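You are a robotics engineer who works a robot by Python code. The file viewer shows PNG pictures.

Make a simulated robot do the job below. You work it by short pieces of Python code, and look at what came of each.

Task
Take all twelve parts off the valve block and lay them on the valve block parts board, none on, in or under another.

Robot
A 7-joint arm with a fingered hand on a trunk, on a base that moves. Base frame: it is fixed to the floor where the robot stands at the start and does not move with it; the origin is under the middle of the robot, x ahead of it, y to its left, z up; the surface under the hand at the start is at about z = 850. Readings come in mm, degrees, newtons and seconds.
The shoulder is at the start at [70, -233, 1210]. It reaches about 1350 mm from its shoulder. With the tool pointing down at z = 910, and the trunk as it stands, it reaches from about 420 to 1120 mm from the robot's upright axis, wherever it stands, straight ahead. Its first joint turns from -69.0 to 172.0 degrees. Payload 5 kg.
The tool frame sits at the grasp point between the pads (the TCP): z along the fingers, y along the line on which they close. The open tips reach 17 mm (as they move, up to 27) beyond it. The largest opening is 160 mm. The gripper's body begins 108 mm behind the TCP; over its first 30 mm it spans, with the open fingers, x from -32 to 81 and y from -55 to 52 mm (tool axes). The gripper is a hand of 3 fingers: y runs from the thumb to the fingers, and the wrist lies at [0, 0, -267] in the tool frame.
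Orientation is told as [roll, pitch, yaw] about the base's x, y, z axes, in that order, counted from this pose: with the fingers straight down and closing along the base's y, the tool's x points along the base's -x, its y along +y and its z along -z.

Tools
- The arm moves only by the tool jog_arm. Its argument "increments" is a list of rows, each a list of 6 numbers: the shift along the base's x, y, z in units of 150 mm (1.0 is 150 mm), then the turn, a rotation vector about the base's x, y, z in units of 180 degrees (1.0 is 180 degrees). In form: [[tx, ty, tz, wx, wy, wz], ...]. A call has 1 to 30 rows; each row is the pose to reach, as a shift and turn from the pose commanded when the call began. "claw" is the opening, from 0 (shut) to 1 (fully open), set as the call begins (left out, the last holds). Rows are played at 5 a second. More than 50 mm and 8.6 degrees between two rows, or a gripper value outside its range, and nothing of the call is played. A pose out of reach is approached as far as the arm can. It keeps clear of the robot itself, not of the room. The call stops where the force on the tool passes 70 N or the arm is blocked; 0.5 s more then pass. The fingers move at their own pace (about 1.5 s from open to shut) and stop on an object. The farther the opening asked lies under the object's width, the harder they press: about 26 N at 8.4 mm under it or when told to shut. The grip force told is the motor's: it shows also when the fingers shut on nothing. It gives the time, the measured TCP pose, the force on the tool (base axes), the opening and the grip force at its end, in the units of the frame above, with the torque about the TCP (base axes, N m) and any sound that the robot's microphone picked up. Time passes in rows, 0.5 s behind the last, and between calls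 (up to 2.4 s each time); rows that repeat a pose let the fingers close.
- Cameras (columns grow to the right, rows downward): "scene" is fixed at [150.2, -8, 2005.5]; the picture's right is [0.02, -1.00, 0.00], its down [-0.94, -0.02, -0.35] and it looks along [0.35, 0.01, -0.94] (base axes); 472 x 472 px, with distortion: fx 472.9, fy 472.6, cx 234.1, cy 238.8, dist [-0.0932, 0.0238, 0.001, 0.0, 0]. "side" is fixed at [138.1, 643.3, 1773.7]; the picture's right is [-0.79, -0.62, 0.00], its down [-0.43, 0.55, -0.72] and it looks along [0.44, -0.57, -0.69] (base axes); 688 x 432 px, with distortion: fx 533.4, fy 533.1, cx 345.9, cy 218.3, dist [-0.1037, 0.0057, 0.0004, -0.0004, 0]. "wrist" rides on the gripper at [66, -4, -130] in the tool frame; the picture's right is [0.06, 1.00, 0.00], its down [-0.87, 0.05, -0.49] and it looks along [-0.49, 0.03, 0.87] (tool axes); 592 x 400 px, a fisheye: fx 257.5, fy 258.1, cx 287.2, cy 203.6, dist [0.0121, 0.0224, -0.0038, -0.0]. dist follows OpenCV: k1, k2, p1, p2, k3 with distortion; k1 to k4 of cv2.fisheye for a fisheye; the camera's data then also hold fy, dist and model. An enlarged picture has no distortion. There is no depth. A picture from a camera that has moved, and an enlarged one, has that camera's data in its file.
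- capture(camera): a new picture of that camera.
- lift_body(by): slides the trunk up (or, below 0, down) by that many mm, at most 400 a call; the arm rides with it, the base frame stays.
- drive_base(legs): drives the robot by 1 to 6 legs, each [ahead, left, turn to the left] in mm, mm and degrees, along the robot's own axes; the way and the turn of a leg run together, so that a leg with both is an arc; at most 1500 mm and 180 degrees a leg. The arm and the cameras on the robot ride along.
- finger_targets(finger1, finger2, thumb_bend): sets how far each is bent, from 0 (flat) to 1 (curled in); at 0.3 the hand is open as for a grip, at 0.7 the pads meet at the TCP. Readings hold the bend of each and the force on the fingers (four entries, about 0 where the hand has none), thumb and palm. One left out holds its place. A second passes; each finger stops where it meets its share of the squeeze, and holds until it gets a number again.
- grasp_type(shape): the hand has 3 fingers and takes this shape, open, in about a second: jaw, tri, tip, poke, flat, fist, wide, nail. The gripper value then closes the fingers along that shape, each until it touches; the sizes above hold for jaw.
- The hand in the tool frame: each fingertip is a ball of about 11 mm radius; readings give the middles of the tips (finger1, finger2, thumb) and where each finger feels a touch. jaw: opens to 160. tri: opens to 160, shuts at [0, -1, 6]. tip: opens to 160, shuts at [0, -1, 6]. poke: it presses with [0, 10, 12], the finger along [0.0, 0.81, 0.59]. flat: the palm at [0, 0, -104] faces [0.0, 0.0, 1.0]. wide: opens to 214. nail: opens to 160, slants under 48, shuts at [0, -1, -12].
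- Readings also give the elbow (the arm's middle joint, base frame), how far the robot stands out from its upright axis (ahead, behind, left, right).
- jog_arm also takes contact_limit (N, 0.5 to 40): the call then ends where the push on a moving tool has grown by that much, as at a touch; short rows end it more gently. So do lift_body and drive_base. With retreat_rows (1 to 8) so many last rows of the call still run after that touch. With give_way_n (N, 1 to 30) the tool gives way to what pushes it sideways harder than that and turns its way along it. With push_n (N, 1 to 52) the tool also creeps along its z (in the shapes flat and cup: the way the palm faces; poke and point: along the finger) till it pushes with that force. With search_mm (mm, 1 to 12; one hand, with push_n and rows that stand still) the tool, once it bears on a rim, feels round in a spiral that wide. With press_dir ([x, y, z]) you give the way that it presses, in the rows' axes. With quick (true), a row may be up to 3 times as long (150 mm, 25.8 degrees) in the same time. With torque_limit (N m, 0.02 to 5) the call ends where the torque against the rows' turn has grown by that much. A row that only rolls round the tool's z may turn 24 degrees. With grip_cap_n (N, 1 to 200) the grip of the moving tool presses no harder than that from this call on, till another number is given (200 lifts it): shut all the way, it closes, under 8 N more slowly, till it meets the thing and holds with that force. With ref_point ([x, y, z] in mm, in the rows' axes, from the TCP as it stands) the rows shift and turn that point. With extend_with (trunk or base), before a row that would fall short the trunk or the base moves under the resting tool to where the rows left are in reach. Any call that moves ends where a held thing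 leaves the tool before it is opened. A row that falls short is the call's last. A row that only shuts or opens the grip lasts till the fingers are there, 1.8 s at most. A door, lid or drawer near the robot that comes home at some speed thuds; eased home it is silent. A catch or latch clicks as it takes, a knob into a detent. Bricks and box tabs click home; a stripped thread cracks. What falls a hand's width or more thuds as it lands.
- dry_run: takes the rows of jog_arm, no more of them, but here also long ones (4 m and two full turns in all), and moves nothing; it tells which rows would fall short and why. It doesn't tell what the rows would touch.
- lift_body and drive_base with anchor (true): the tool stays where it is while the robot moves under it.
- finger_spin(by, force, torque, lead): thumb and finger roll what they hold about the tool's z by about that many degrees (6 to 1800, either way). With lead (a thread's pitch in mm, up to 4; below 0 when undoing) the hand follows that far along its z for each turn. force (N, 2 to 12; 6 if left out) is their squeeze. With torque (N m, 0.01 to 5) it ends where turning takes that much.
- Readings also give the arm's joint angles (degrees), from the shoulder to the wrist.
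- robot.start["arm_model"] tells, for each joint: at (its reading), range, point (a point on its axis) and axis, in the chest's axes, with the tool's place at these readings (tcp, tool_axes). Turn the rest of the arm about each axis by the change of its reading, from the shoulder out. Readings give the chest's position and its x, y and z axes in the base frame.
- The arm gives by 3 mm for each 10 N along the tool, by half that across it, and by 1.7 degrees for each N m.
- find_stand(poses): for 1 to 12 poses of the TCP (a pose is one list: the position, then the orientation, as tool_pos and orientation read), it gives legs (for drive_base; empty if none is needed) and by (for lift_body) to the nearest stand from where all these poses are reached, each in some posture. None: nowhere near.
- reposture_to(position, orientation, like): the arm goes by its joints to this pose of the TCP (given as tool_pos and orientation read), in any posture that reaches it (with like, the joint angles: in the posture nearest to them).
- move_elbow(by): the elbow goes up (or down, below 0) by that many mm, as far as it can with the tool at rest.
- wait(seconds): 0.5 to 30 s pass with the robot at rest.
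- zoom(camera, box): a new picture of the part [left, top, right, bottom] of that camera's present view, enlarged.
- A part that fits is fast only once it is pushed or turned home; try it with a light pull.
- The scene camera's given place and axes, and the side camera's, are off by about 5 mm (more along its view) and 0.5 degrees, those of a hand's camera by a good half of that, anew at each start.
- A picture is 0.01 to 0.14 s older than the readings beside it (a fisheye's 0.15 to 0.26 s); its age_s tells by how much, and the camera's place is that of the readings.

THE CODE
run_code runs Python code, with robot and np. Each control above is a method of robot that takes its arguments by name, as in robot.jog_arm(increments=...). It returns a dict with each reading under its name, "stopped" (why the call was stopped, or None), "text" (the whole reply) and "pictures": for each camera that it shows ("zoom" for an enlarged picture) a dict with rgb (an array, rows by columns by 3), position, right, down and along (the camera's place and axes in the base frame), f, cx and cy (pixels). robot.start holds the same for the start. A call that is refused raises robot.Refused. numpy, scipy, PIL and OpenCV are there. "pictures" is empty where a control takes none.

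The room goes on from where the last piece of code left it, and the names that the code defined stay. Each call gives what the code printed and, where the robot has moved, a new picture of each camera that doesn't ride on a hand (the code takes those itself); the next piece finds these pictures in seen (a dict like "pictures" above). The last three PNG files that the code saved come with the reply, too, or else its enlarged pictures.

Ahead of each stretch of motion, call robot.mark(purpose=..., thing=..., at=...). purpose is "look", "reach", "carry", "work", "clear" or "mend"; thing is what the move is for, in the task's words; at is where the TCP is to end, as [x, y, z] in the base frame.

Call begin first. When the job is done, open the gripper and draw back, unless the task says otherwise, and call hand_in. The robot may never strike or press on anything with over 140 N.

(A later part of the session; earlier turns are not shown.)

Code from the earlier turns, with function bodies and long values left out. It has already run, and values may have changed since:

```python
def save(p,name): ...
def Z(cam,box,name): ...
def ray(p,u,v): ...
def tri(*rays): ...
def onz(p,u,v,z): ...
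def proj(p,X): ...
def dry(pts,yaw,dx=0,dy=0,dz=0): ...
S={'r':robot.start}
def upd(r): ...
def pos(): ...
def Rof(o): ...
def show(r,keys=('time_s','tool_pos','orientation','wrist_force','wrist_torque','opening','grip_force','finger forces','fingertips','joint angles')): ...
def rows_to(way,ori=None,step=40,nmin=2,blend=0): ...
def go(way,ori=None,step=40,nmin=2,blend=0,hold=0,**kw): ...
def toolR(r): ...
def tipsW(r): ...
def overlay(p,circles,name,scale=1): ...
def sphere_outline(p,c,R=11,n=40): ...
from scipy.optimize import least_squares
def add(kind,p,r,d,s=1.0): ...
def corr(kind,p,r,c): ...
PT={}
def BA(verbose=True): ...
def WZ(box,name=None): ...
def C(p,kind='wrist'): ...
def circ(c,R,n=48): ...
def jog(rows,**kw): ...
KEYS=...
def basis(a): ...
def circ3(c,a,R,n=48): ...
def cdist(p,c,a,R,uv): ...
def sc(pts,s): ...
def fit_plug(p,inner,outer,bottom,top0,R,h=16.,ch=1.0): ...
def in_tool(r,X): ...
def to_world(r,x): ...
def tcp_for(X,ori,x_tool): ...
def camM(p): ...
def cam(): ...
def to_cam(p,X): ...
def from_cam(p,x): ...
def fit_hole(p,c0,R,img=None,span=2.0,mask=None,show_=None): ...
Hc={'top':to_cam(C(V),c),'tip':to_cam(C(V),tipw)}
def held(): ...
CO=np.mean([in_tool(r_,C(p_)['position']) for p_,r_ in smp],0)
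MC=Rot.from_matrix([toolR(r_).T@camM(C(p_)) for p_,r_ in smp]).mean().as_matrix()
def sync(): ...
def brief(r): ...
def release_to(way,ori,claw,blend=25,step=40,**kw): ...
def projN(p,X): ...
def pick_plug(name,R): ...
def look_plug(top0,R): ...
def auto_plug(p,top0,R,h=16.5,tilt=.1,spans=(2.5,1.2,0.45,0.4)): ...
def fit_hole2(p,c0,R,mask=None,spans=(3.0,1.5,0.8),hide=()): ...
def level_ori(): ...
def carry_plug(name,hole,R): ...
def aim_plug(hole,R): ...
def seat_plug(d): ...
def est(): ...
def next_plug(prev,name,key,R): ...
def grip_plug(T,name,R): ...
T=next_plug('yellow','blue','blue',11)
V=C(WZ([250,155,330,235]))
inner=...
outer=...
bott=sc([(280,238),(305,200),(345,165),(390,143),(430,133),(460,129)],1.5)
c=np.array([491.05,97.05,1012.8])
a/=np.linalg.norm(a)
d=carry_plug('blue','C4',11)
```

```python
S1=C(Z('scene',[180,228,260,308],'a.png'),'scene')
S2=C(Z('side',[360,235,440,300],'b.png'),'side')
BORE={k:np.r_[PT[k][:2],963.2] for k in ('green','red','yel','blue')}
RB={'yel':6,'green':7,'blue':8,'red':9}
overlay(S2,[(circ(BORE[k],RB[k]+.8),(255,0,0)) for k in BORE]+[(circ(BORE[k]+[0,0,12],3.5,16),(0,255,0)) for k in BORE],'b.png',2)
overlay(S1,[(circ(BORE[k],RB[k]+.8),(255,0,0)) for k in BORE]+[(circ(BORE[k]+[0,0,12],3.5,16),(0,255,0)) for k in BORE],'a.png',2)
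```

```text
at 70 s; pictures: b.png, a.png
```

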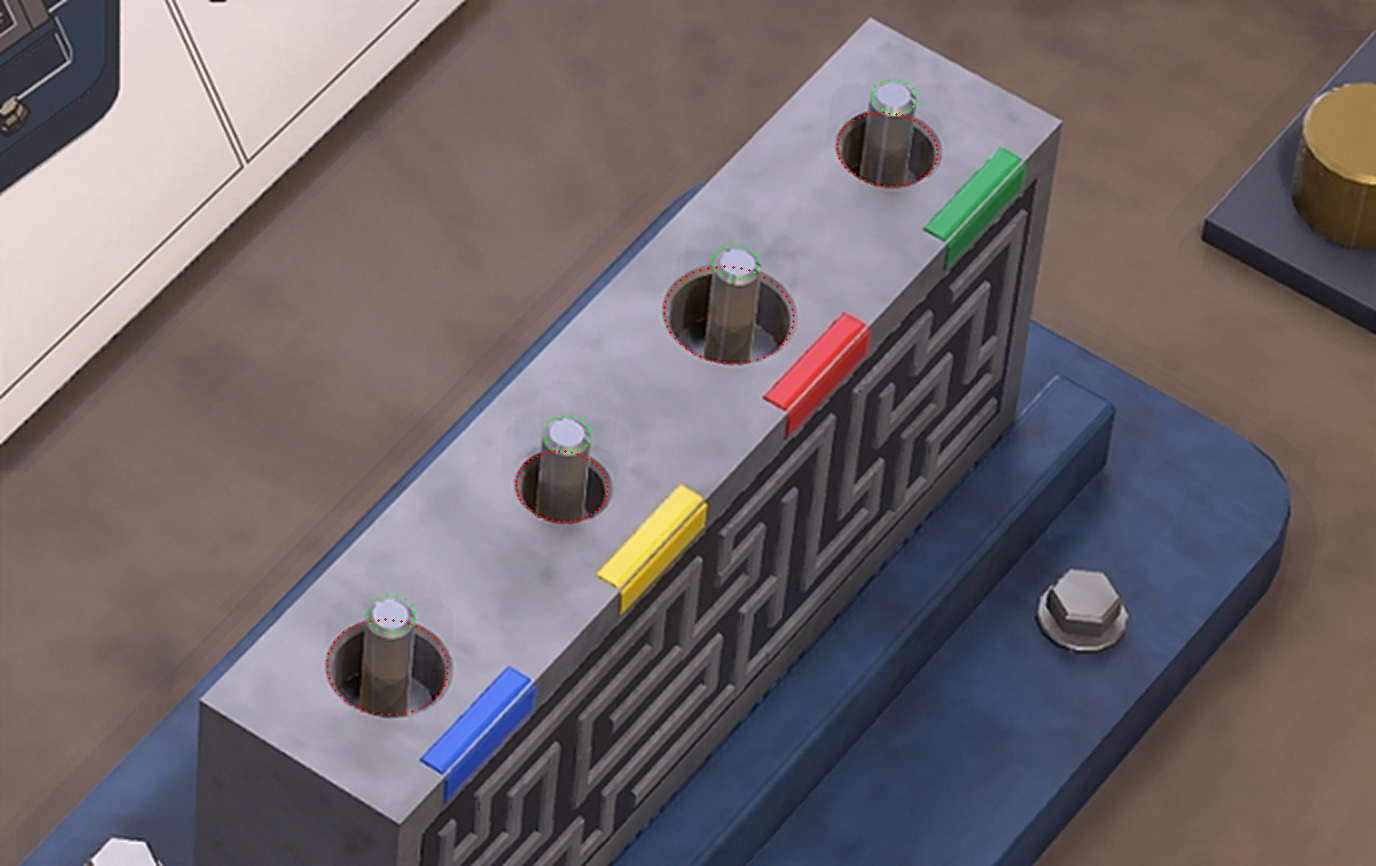

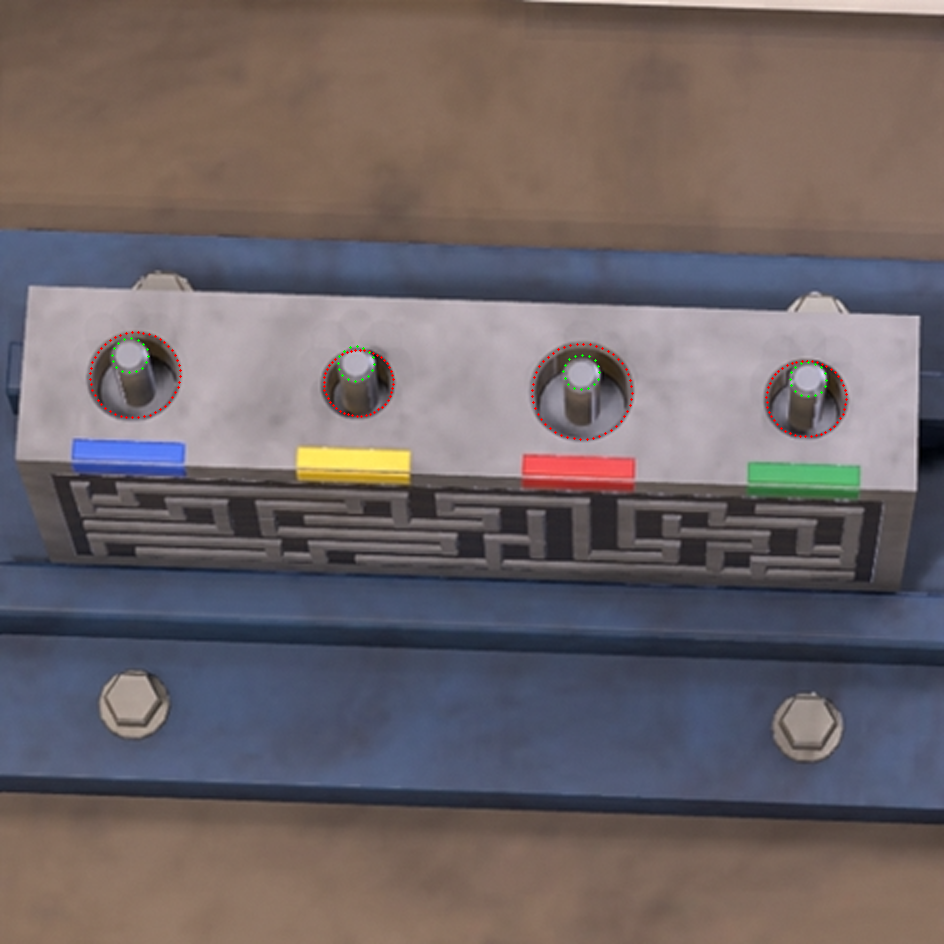

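```python
robot.mark(purpose='clear',thing='plug from the blue mark',at=list(map(float,pos()+[0,8,45])))
r=jog([(0,0,0),(0,0,8),(0,2,27),(0,8,45)],claw=0.2); brief(r); sync()
robot.mark(purpose='reach',thing='spool at the green mark',at=[491,-34.3,1005])
r=upd(robot.grasp_type(shape='nail')); show(r,KEYS); sync()
r=go([(475,-200,1000),(490,-70,1022),(491,-34.3,1015),(491,-34.3,1000)],ori=(0,0,90),blend=20,claw=0.13); show(r,KEYS); print(*est())
V=C(WZ([205,110,385,290])); overlay(V,[(sphere_outline(V,t),(0,255,0)) for t in tipsW(S['r'])],'a.png',1.5)
p=Z('side',[385,205,455,275],'b.png')
```

```text
None |t 72.0 F [-0.9, -0.2, -0.2] open 32.4 grip 0.1 ff [0.1, 0.0, 0.0, 0.1, 0.0, 0.0] touch None []
stopped: None
{'time_s': 72.9, 'tool_pos': [464.8, -311.8, 932.3], 'orientation': [5.0, -1.0, 90.0], 'wrist_force': [0.0, -0.3, 0.2], 'mean force': None, 'wrist_torque': [0.02, 0.0, -0.02], 'opening': 158.5, 'grip_force': 0.0, 'finger forces': [0.0, 0.1, 0.1, 0.0, 0.0, 0.1], 'fingertips': [[15.0, 87.4, 6.8], [-15.0, 89.4, 7.1], [-0.2, -90.0, 5.8]], 'touch': None}
stopped: None
{'time_s': 75.6, 'tool_pos': [492.4, -34.7, 999.6], 'orientation': [0.1, -0.3, 90.0], 'wrist_force': [0.0, -0.1, -0.1], 'mean force': None, 'wrist_torque': [0.03, 0.02, 0.01], 'opening': 22.8, 'grip_force': 8.0, 'finger forces': [0.0, 0.1, 0.0, 0.1, 0.1, 0.0], 'fingertips': [[14.3, 19.8, -12.4], [-14.6, 20.2, -12.4], [0.1, -24.2, -13.2]], 'touch': None}
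[492.4 -34.7 999.6] [ 490.63   -36.076 1001.758]
at 76 s; pictures: scene, side, a.png, b.png
```

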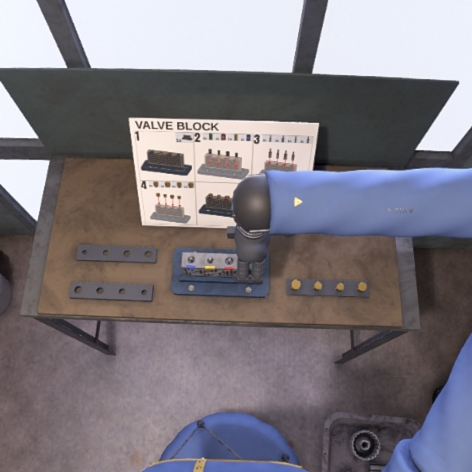

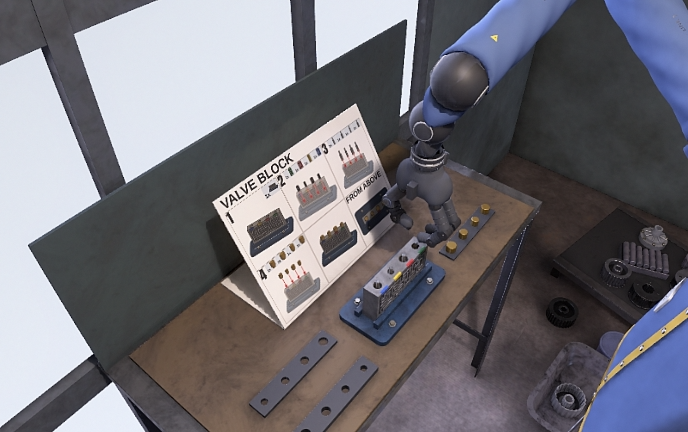

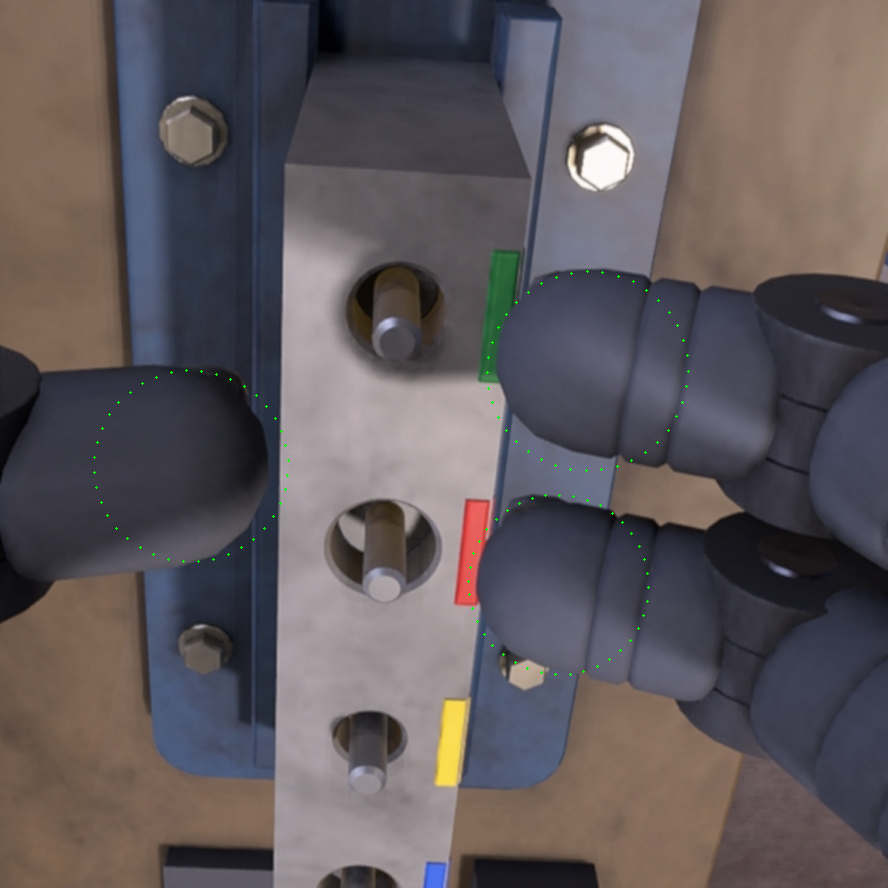

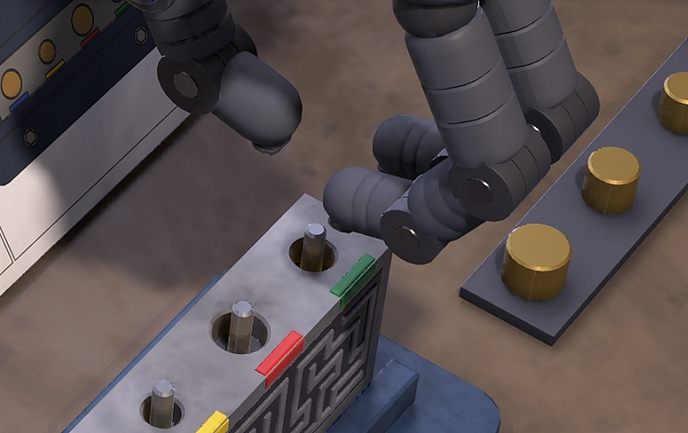

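```python
p=C(Z('side',[400,208,445,252]),'side') if False else C(Z('side',[400,208,445,252],'b.png'),'side')
overlay(p,[(sphere_outline(p,t,10.5),(0,255,0)) for t in tipsW(S['r'])],'b.png',2)
V=C(WZ([235,140,345,250])); overlay(V,[],'a.png',1.5)
```

```text
at 76 s; pictures: b.png, a.png
```

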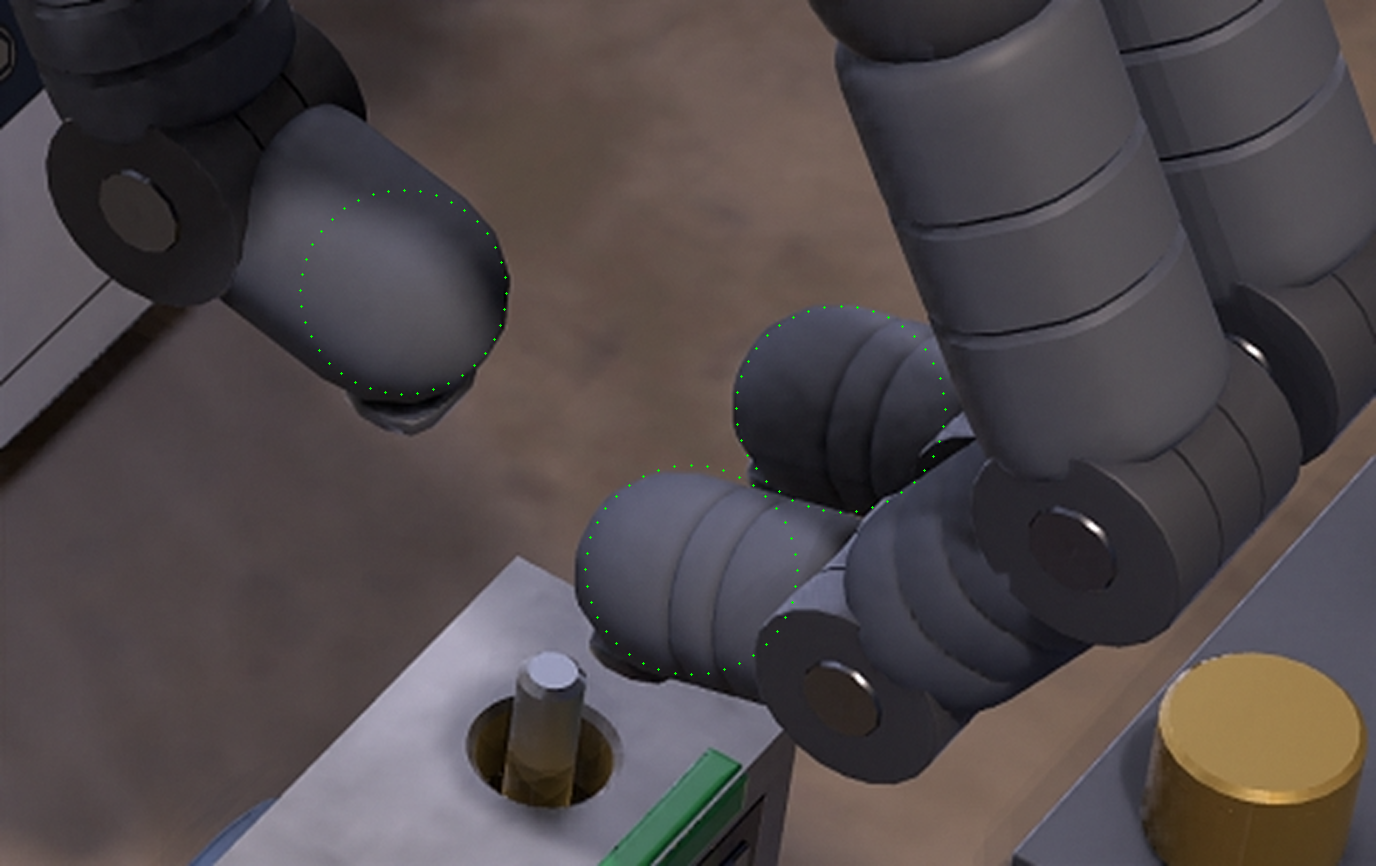

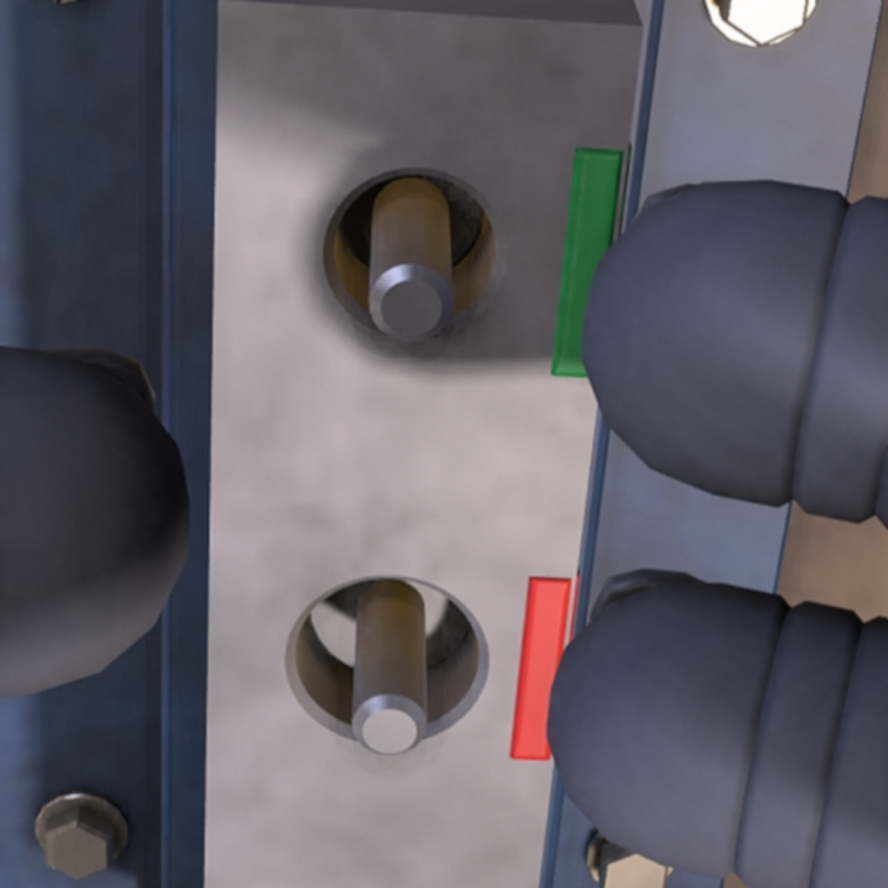

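```python
tw=tipsW(S['r']); print(tw)
X,e=tri(ray(p,468/2,392/2),ray(V,145/1.5,380/1.5)); print(X,e,X-tw[2])
for dz in (-11,-12,-13,-14):
    print(dz,[ (onz(p,u/2,v/2,tw[2][2]+dz)-tw[2])[:2] for u,v in ((385,428),(410,433),(440,417),(470,387))], (onz(V,145/1.5,380/1.5,tw[2][2]+dz)-tw[2])[:2],(onz(V,110/1.5,352/1.5,tw[2][2]+dz)-tw[2])[:2])
print('stem top',tri(ray(p,551/2,669/2),ray(V,410/1.5,306/1.5)), 'bore',tri(ray(p,545/2,752/2),ray(V,415/1.5,255/1.5)))
```

```text
[[ 470.846  -50.425 1014.127]
 [ 470.467  -21.525 1014.276]
 [ 514.858  -36.26  1014.905]]
[ 509.437  -40.516 1000.935] [np.float64(1.1876782896480533), np.float64(1.1876782896481273)] [ -5.42   -4.255 -13.97 ]
-11 [array([-4.26 ,  8.044]), array([-6.684,  7.05 ]), array([-7.83 ,  3.185]), array([-7.855, -2.407])] [-4.619 -5.3  ] [-2.194 -7.344]
-12 [array([-3.775,  7.169]), array([-6.203,  6.174]), array([-7.35 ,  2.304]), array([-7.375, -3.296])] [-4.502 -4.804] [-2.058 -6.864]
-13 [array([-3.291,  6.294]), array([-5.722,  5.297]), array([-6.87 ,  1.422]), array([-6.895, -4.184])] [-4.384 -4.307] [-1.921 -6.384]
-14 [array([-2.807,  5.419]), array([-5.24 ,  4.421]), array([-6.391,  0.54 ]), array([-6.416, -5.073])] [-4.267 -3.811] [-1.785 -5.904]
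stem top (array([491.317, -35.16 , 974.496]), [np.float64(0.22145164599966), np.float64(0.22145164599955727)]) bore (array([490.717, -34.893, 962.422]), [np.float64(0.09893103781609584), np.float64(0.09893103781604923)])
at 76 s; pictures: none, as the robot has not moved
```

```python
GS=np.array([7.8,-1.5,0]); O2=(0,0,90)
stem=np.array([491.2,-35.1,963.2]); T=tcp_for(stem,O2,GS); print(T,pos())
d=T-pos(); rv=(Rof(O2)*Rof(S['r']['orientation']).inv()).as_rotvec(degrees=True)
robot.mark(purpose='reach',thing='spool at the green mark',at=[float(T[0]),float(T[1]),964.])
r=jog([(d[0]*.5,d[1]*.5,-6,*rv*.5),(d[0],d[1],-15,*rv),(d[0],d[1],-25,*rv),(d[0],d[1],-30,*rv)],claw=0.08); print(*est(),r['fingertips'])
V=C(WZ([235,140,345,250])); overlay(V,[(sphere_outline(V,t,10.5),(0,255,0)) for t in tipsW(S['r'])],'a.png',1.5)
p=Z('side',[395,222,440,266],'b.png')
```

```text
[489.7 -27.3 963.2] [ 490.63   -36.076 1001.758]
[489.7 -25.1 968.4] [489.379 -25.433 969.991] [[15.2, 16.4, -11.9], [-14.7, 16.5, -11.7], [0.1, -19.0, -13.5]]
at 77 s; pictures: scene, side, a.png, b.png
```

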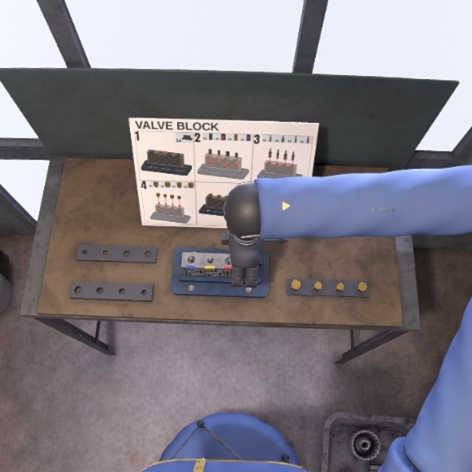

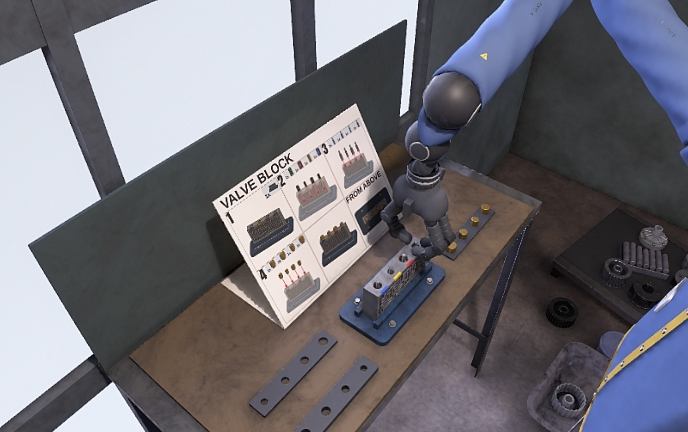

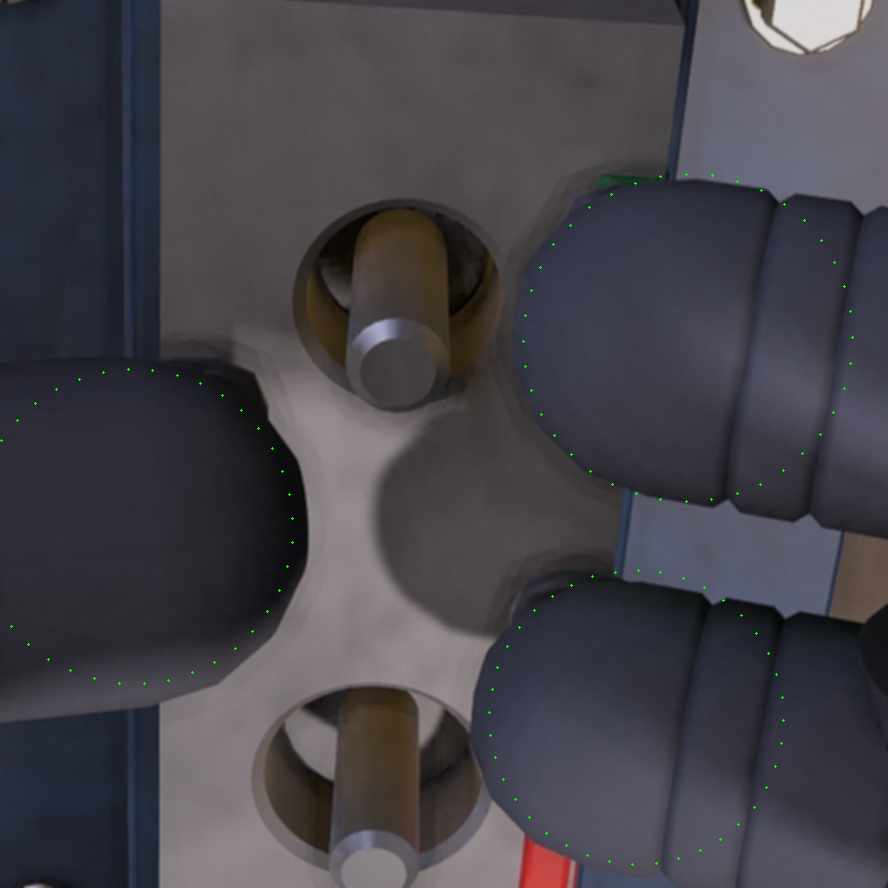

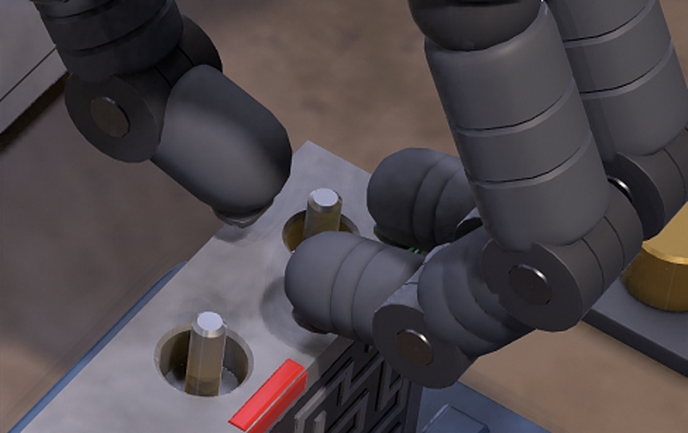

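```python
st=onz(V,398/1.5,372/1.5,975.5); print(st,in_tool(S['r'],st))
print(tri(ray(C(p,'side'),323,196),ray(V,398/1.5,372/1.5)))
T=tcp_for(st,S['r']['orientation'],GS); d=T-pos(); print(d)
r=jog([(d[0],d[1],-1.5),(d[0],d[1],-3.5),(d[0],d[1],-5.5),(d[0],d[1],-7.5)],contact_limit=2.0); brief(r); print(*est(),r['fingertips'])
V=C(WZ([235,140,345,250])); overlay(V,[(sphere_outline(V,t,10.5),(0,255,0)) for t in tipsW(S['r'])],'a.png',1.5)
p=Z('side',[395,222,440,266],'b.png')
```

```text
[491.241 -34.088 975.5  ] [ 8.671 -1.882 -5.477]
(array([491.317, -34.111, 975.615]), [np.float64(0.0802291761243269), np.float64(0.08022917612429412)])
[ 0.365 -0.854  5.481]
None |t 78.1 F [0.1, -0.6, 0.2] open 12.8 grip 0.0 ff [0.0, 0.0, 0.1, 0.0, 0.1, 0.1] touch None []
[491.1 -25.8 961. ] [490.999 -26.826 962.332] [[15.2, 16.4, -11.9], [-14.7, 16.5, -11.7], [0.1, -19.0, -13.5]]
at 78 s; pictures: scene, side, a.png, b.png
```

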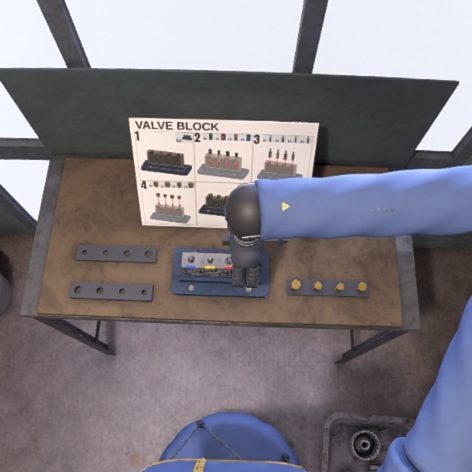

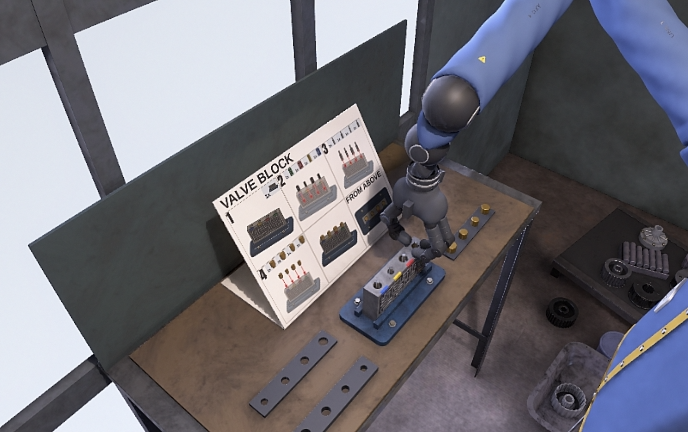

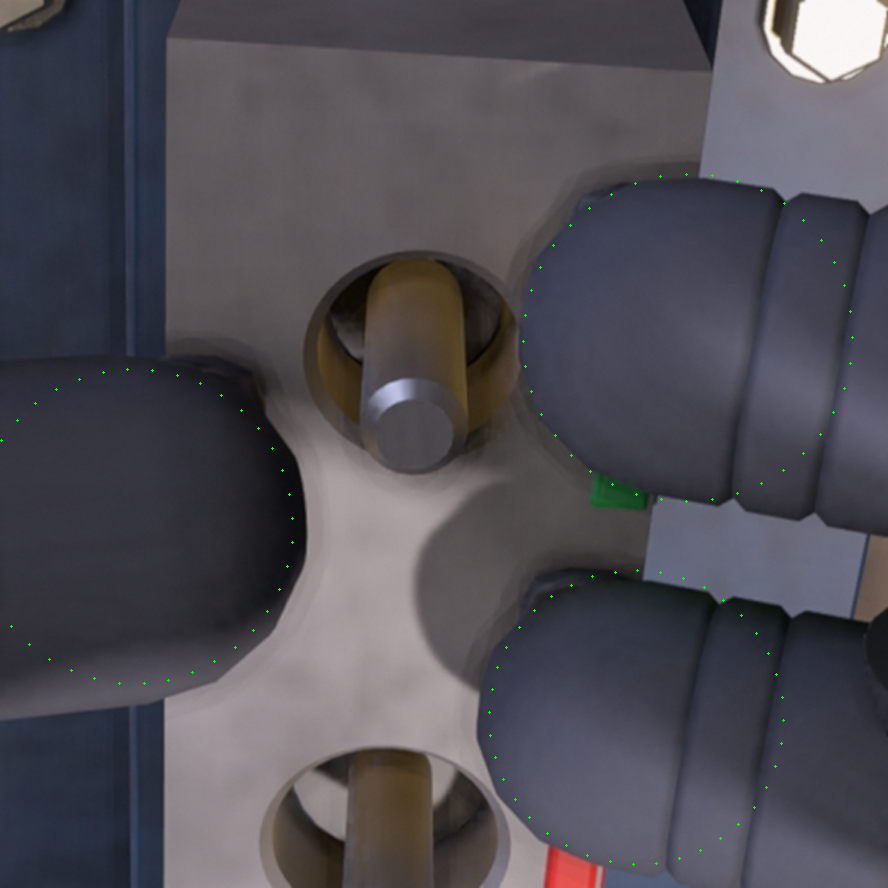

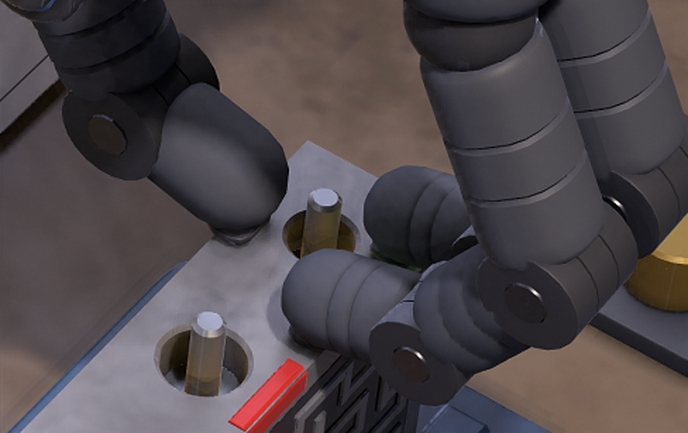

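```python
r=jog([(0,0,-1),(0,0,-2),(0,0,-3)],contact_limit=2.0); brief(r); print(*est())
r=jog([(0,0,0)]*4,claw=0.0,grip_cap_n=10); brief(r); print(*est(),r['fingertips'])
V=C(WZ([235,140,345,250])); overlay(V,[],'a.png',1.5)
p=Z('side',[395,222,440,266],'b.png')
```

```text
stopped in row 3: the force on the tool changed by as much as was asked; the commanded pose now lies on the row's line, as far along as the tool got |t 79.3 F [0.2, -0.2, 1.2] open 13.1 grip 0.1 ff [0.6, 0.4, 0.0, 0.0, 0.1, 0.0] touch [[14.9, 18.1, -1.9], [-15.3, 17.5, -1.9], None] []
[491.4 -25.6 960. ] [490.635 -27.307 961.948]
None |t 80.6 F [0.4, -0.6, 0.0] open 0.5 grip 4.0 ff [4.4, 0.0, 0.0, 0.0, 3.6, 0.0] touch [[10.1, 4.2, -4.7], None, [5.8, -3.1, -9.4]] []
[491.4 -25.7 959.8] [490.617 -27.354 961.825] [[15.4, 10.4, -11.8], [-14.3, 7.0, -13.1], [-0.4, -11.5, -14.7]]
at 81 s; pictures: scene, side, a.png, b.png
```

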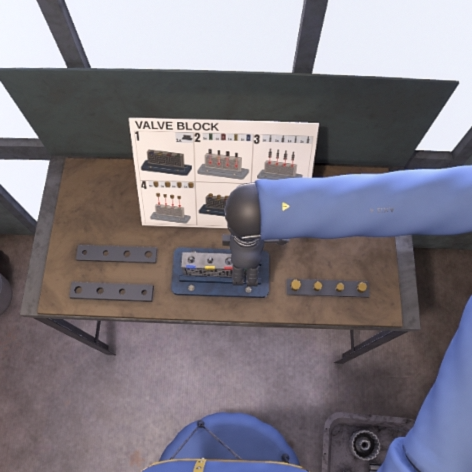

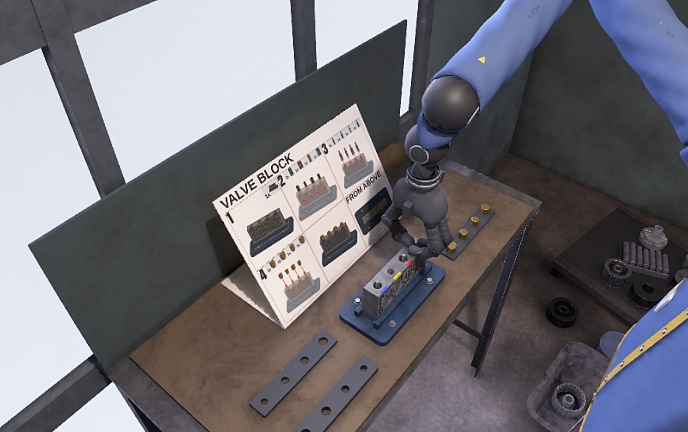

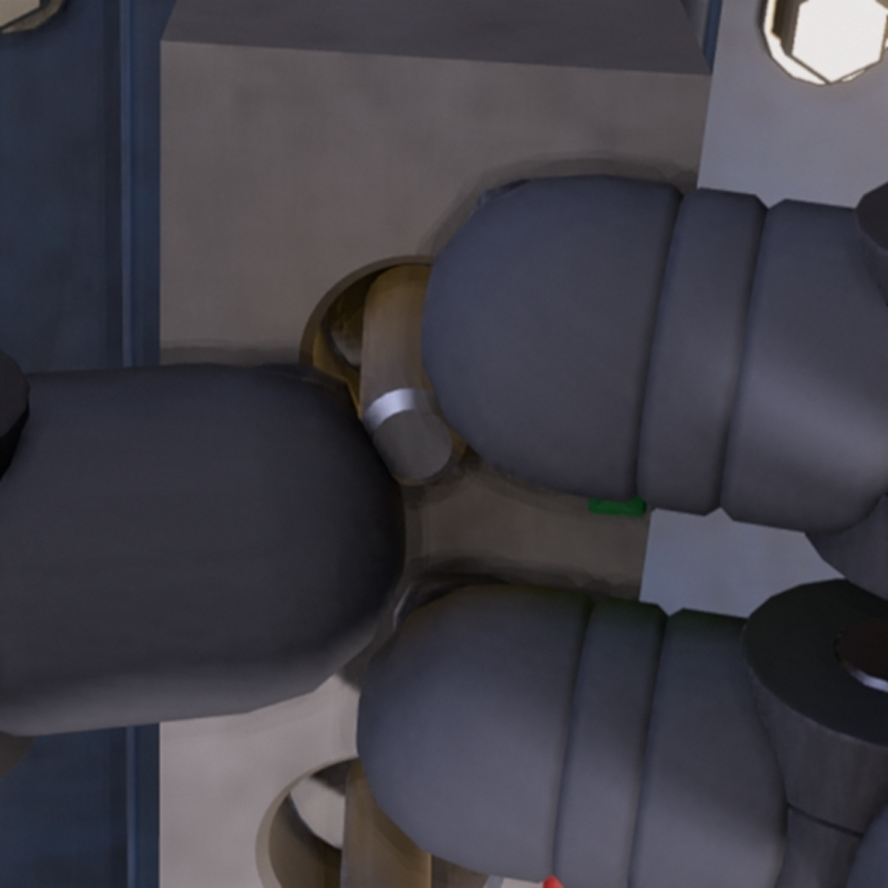

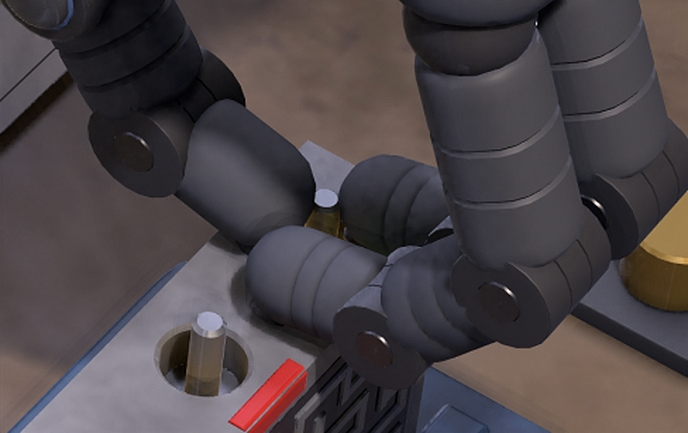

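```python
robot.mark(purpose='carry',thing='spool from the green mark',at=list(map(float,pos()+[0,0,62])))
r=jog([(0,0,z) for z in (2,5,9,14,19,24,29)],contact_limit=4); brief(r); print(*est(),r['fingertips'])
V=C(WZ([235,120,345,230])); overlay(V,[],'a.png',1.5)
p=Z('side',[395,215,445,265],'b.png')
```

```text
None |t 82.3 F [0.4, -0.6, 0.0] open 0.0 grip 4.6 ff [2.6, 0.1, 0.0, 0.0, 2.2, 0.0] touch [[9.2, 2.6, -4.6], None, [5.6, -3.5, -10.3]] []
[490.5 -26.2 991.5] [490.327 -26.323 990.838] [[15.4, 10.4, -11.8], [-14.3, 7.0, -13.1], [-0.4, -11.5, -14.7]]
at 82 s; pictures: scene, side, a.png, b.png
```

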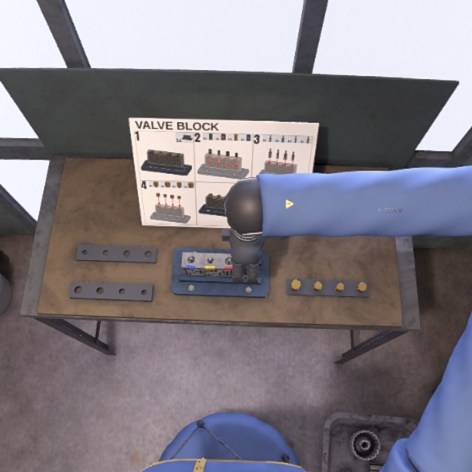

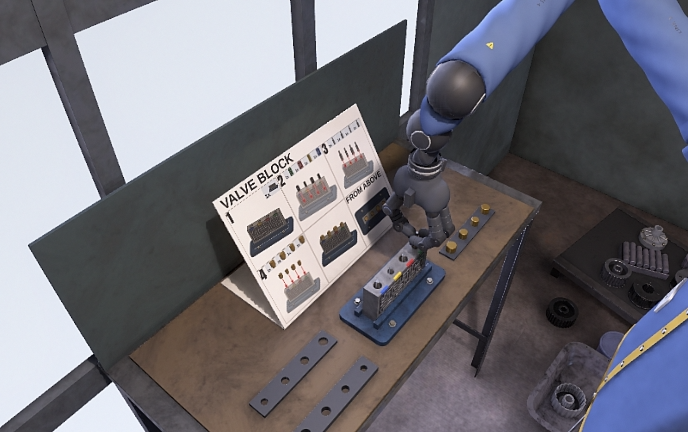

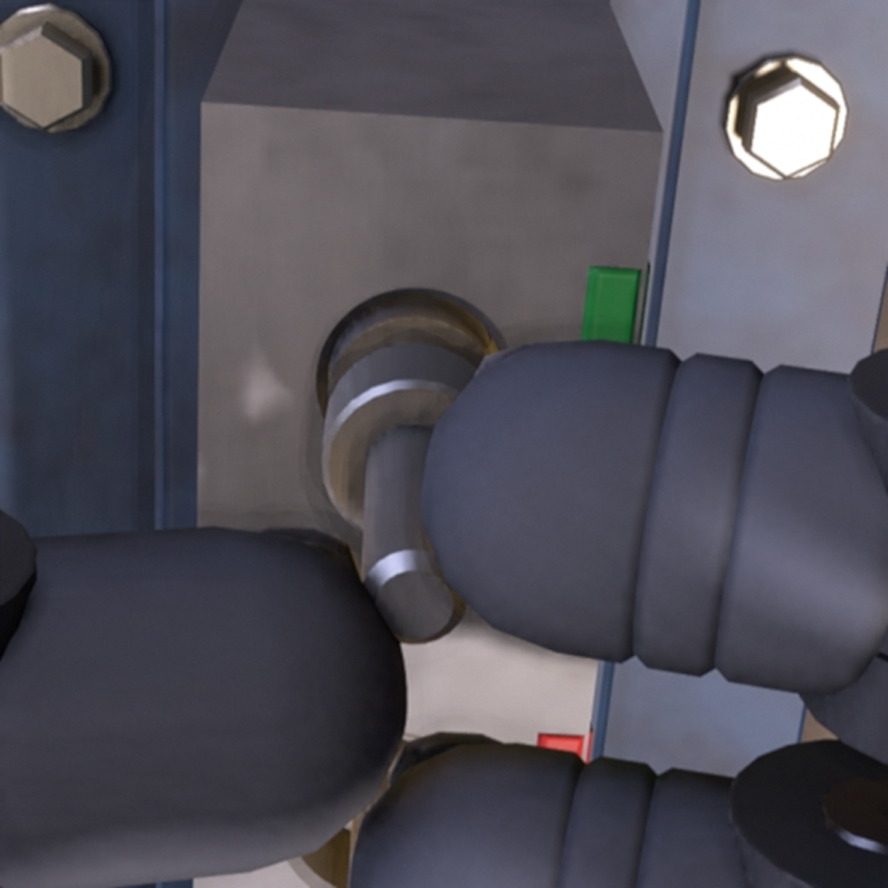

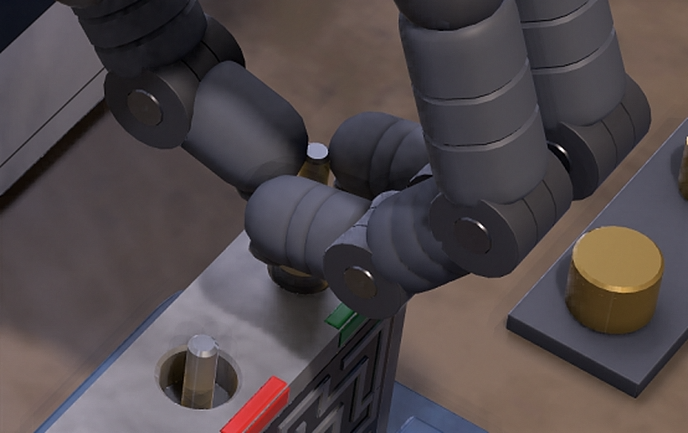

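```python
r=jog([(0,0,z) for z in (2,6,11,16,21,26,30)],contact_limit=4,claw=0.0,grip_cap_n=18); brief(r); print(*est(),r['fingertips'])
V=C(WZ([235,120,345,230])); overlay(V,[],'a.png',1.5)
p=Z('side',[395,205,445,260],'b.png')
q=Z('scene',[225,235,275,285],'c.png')
```

```text
None |t 84.1 F [0.0, -0.3, -0.5] open 0.0 grip 8.1 ff [5.3, 0.1, 0.0, 0.1, 5.3, 0.0] touch [[8.6, 3.1, -3.5], None, [7.4, -3.5, -5.3]] []
[ 490.   -26.9 1019.7] [ 490.684  -27.49  1021.357] [[14.9, 11.3, -11.0], [-14.9, 6.0, -12.4], [0.3, -11.2, -13.1]]
at 84 s; pictures: scene, side, a.png, b.png, c.png
```

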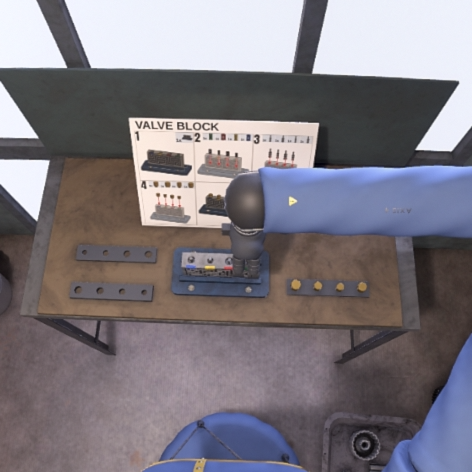

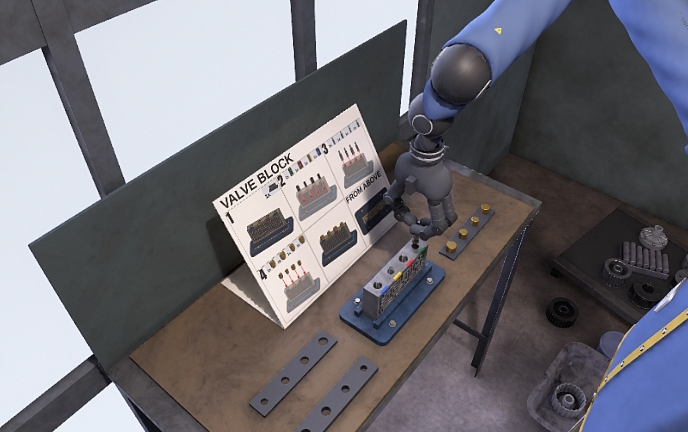

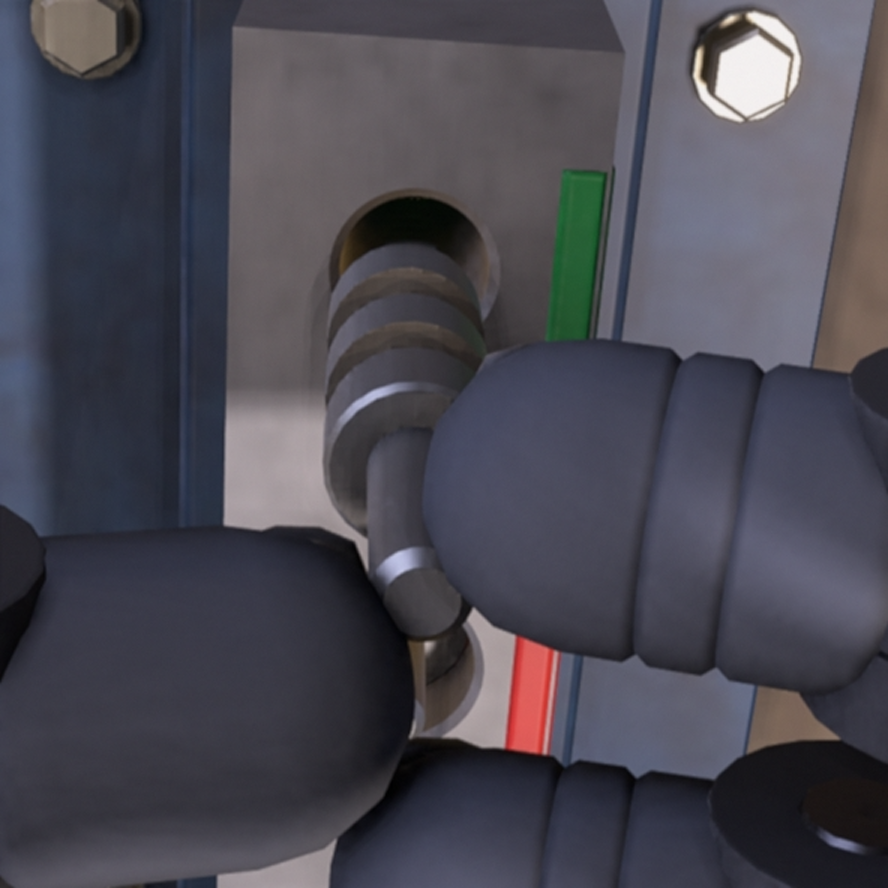

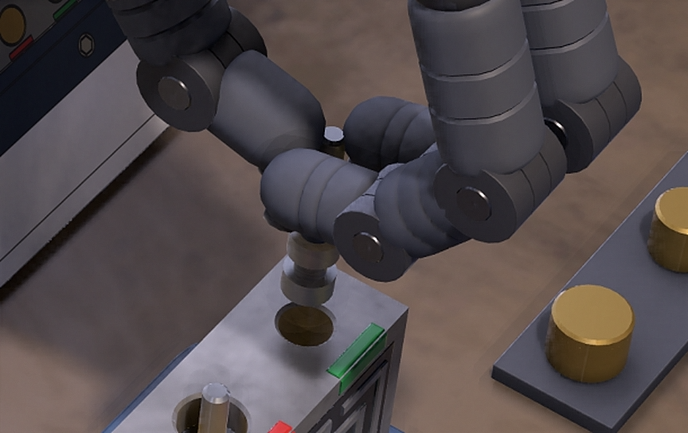

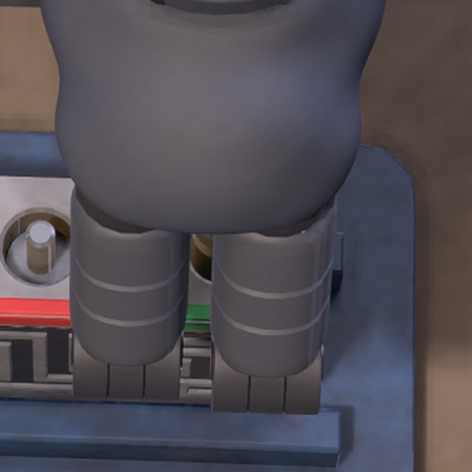

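```python
ps=C(p,'side')
top,e=tri(ray(ps,334,134),ray(V,425/1.5,603/1.5)); print(top,e,in_tool(S['r'],top))
print('bore',tri(ray(ps,304.5,324.5),ray(V,415/1.5,274/1.5)))
p2=C(Z('side',[405,222,430,250],'b.png'),'side')
V2=C(WZ([262,142,312,192],'a.png'))
```

```text
[ 490.341  -34.624 1033.512] [np.float64(0.2524040721836044), np.float64(0.25240407218347893)] [  7.158   0.283 -12.142]
bore (array([491.248, -34.365, 962.665]), [np.float64(0.19066552558625813), np.float64(0.1906655255865493)])
at 84 s; pictures: b.png, a.png
```

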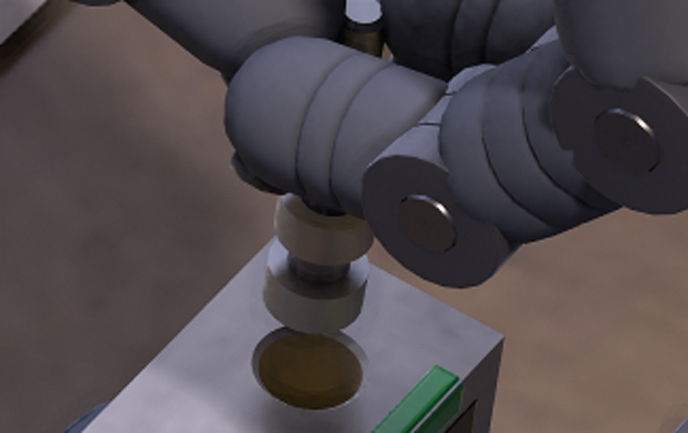

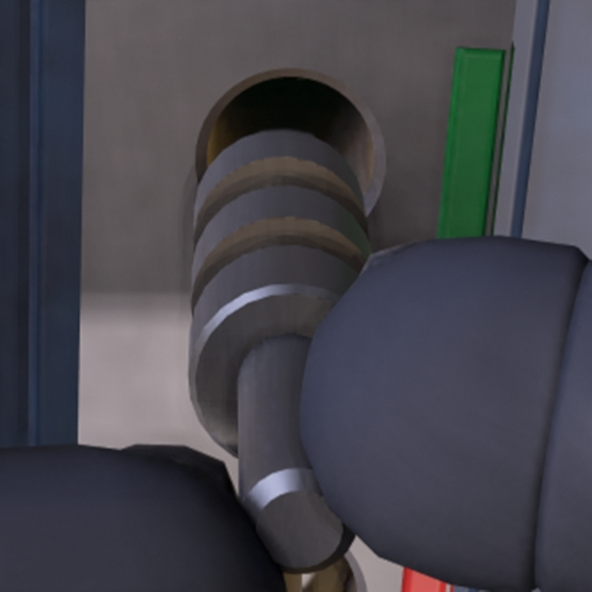

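```python
wb=[(196,192),(205,170),(225,146),(250,133),(280,128),(310,134),(335,150),(355,178)]
sb=[(263,296),(268,311),(282,324),(300,332),(320,334),(340,330),(355,319),(362,305)]
def res(x):
    b=x[:3]; a=(top-b)/np.linalg.norm(top-b)
    return np.r_[cdist(V2,b,a,x[3],wb),cdist(p2,b,a,x[3],sb)]
s=least_squares(res,[491,-34,978,6.7]); b=s.x[:3]; print(s.x,np.abs(s.fun).max(),'len',np.linalg.norm(top-b),'tilt',np.degrees((top-b)[:2]/55))
a=(top-b)/np.linalg.norm(top-b)
overlay(V2,[(circ3(b,a,s.x[3]),(255,0,0)),(circ3(top,a,2.7,24),(0,255,0)),(circ3(top-a*22,a,s.x[3]),(0,255,255))],'a.png',1.5)
```

```text
[492.306 -34.779 976.094   6.9  ] 0.28121072316953555 len 57.45128984467445 tilt [-2.046  0.162]
at 84 s; pictures: a.png
```

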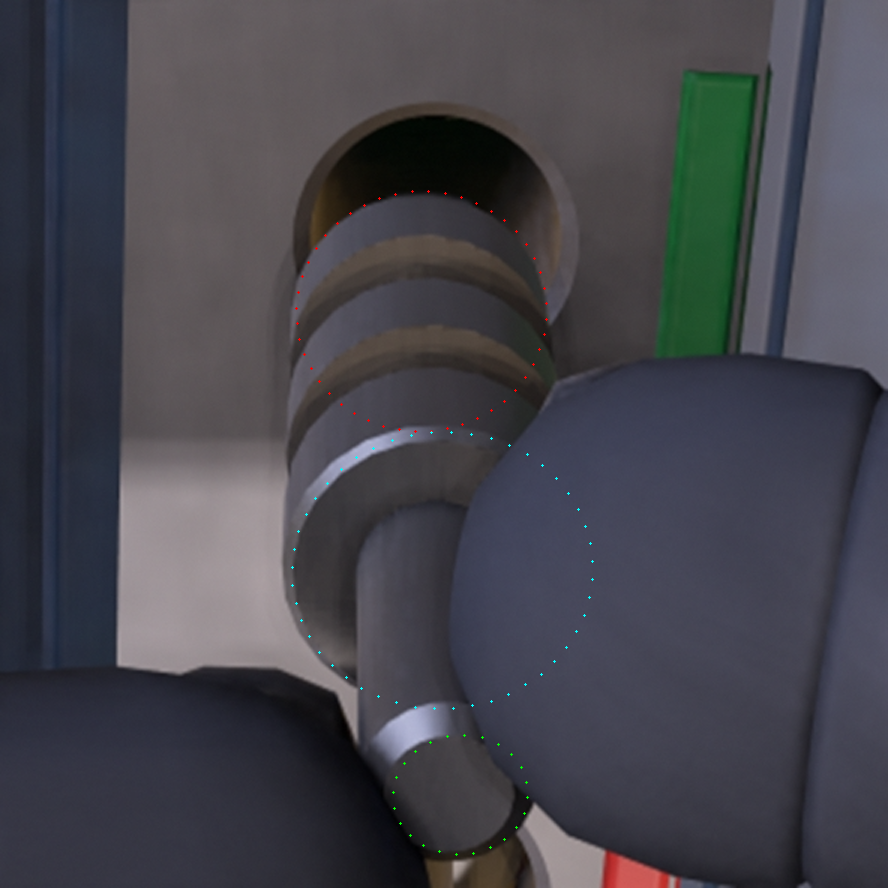

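```python
Hc['top']=to_cam(V2,top); Hc['tip']=to_cam(V2,b-a*0.5)
def carry_spool(name,hole):
    o=level_ori(); T=tcp_for(PT[hole]+[0,0,14],o,CO+MC@Hc['tip']); print(o,T); p0=pos()
    robot.mark(purpose='carry',thing='spool from the %s mark'%name,at=list(map(float,T-[0,0,27])))
    r=go([p0+[-6,3,12],(455,max(p0[1]+50,90),p0[2]+14),(T[0],T[1],T[2]+35),T],ori=o,step=30,blend=18); brief(r); print(*est())
carry_spool('green','B3')
V=C(WZ([255,120,325,200])); top,tip=from_cam(V,Hc['top']),from_cam(V,Hc['tip']); a=(top-tip)/np.linalg.norm(top-tip)
overlay(V,[(circ(PT['B3'],7.9),(255,0,0)),(circ3(top,a,2.7,24),(0,255,0)),(circ3(tip+a*.5,a,6.9),(0,255,255))],'a.png',1.5)
p=C(Z('side',[315,335,385,400]),'side') if False else C(Z('side',[315,335,385,400],'b.png'),'side')
overlay(p,[(circ(PT['B3'],7.9),(255,0,0)),(circ3(tip+a*.5,a,6.9),(0,255,255))],'b.png',1.5)
q=Z('scene',[225,240,275,285],'c.png')
```

```text
[ 1.706 -0.04  90.   ] [432.855 278.717 936.408]
None |t 87.7 F [-0.1, -0.4, 0.0] open 0.0 grip 8.0 ff [6.0, 0.0, 0.0, 0.0, 6.2, 0.0] touch [[8.3, 3.7, -4.0], None, [5.7, -3.5, -6.5]] []
[432.7 281.5 934.2] [432.031 281.592 936.665]
at 88 s; pictures: scene, side, a.png, b.png, c.png
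```

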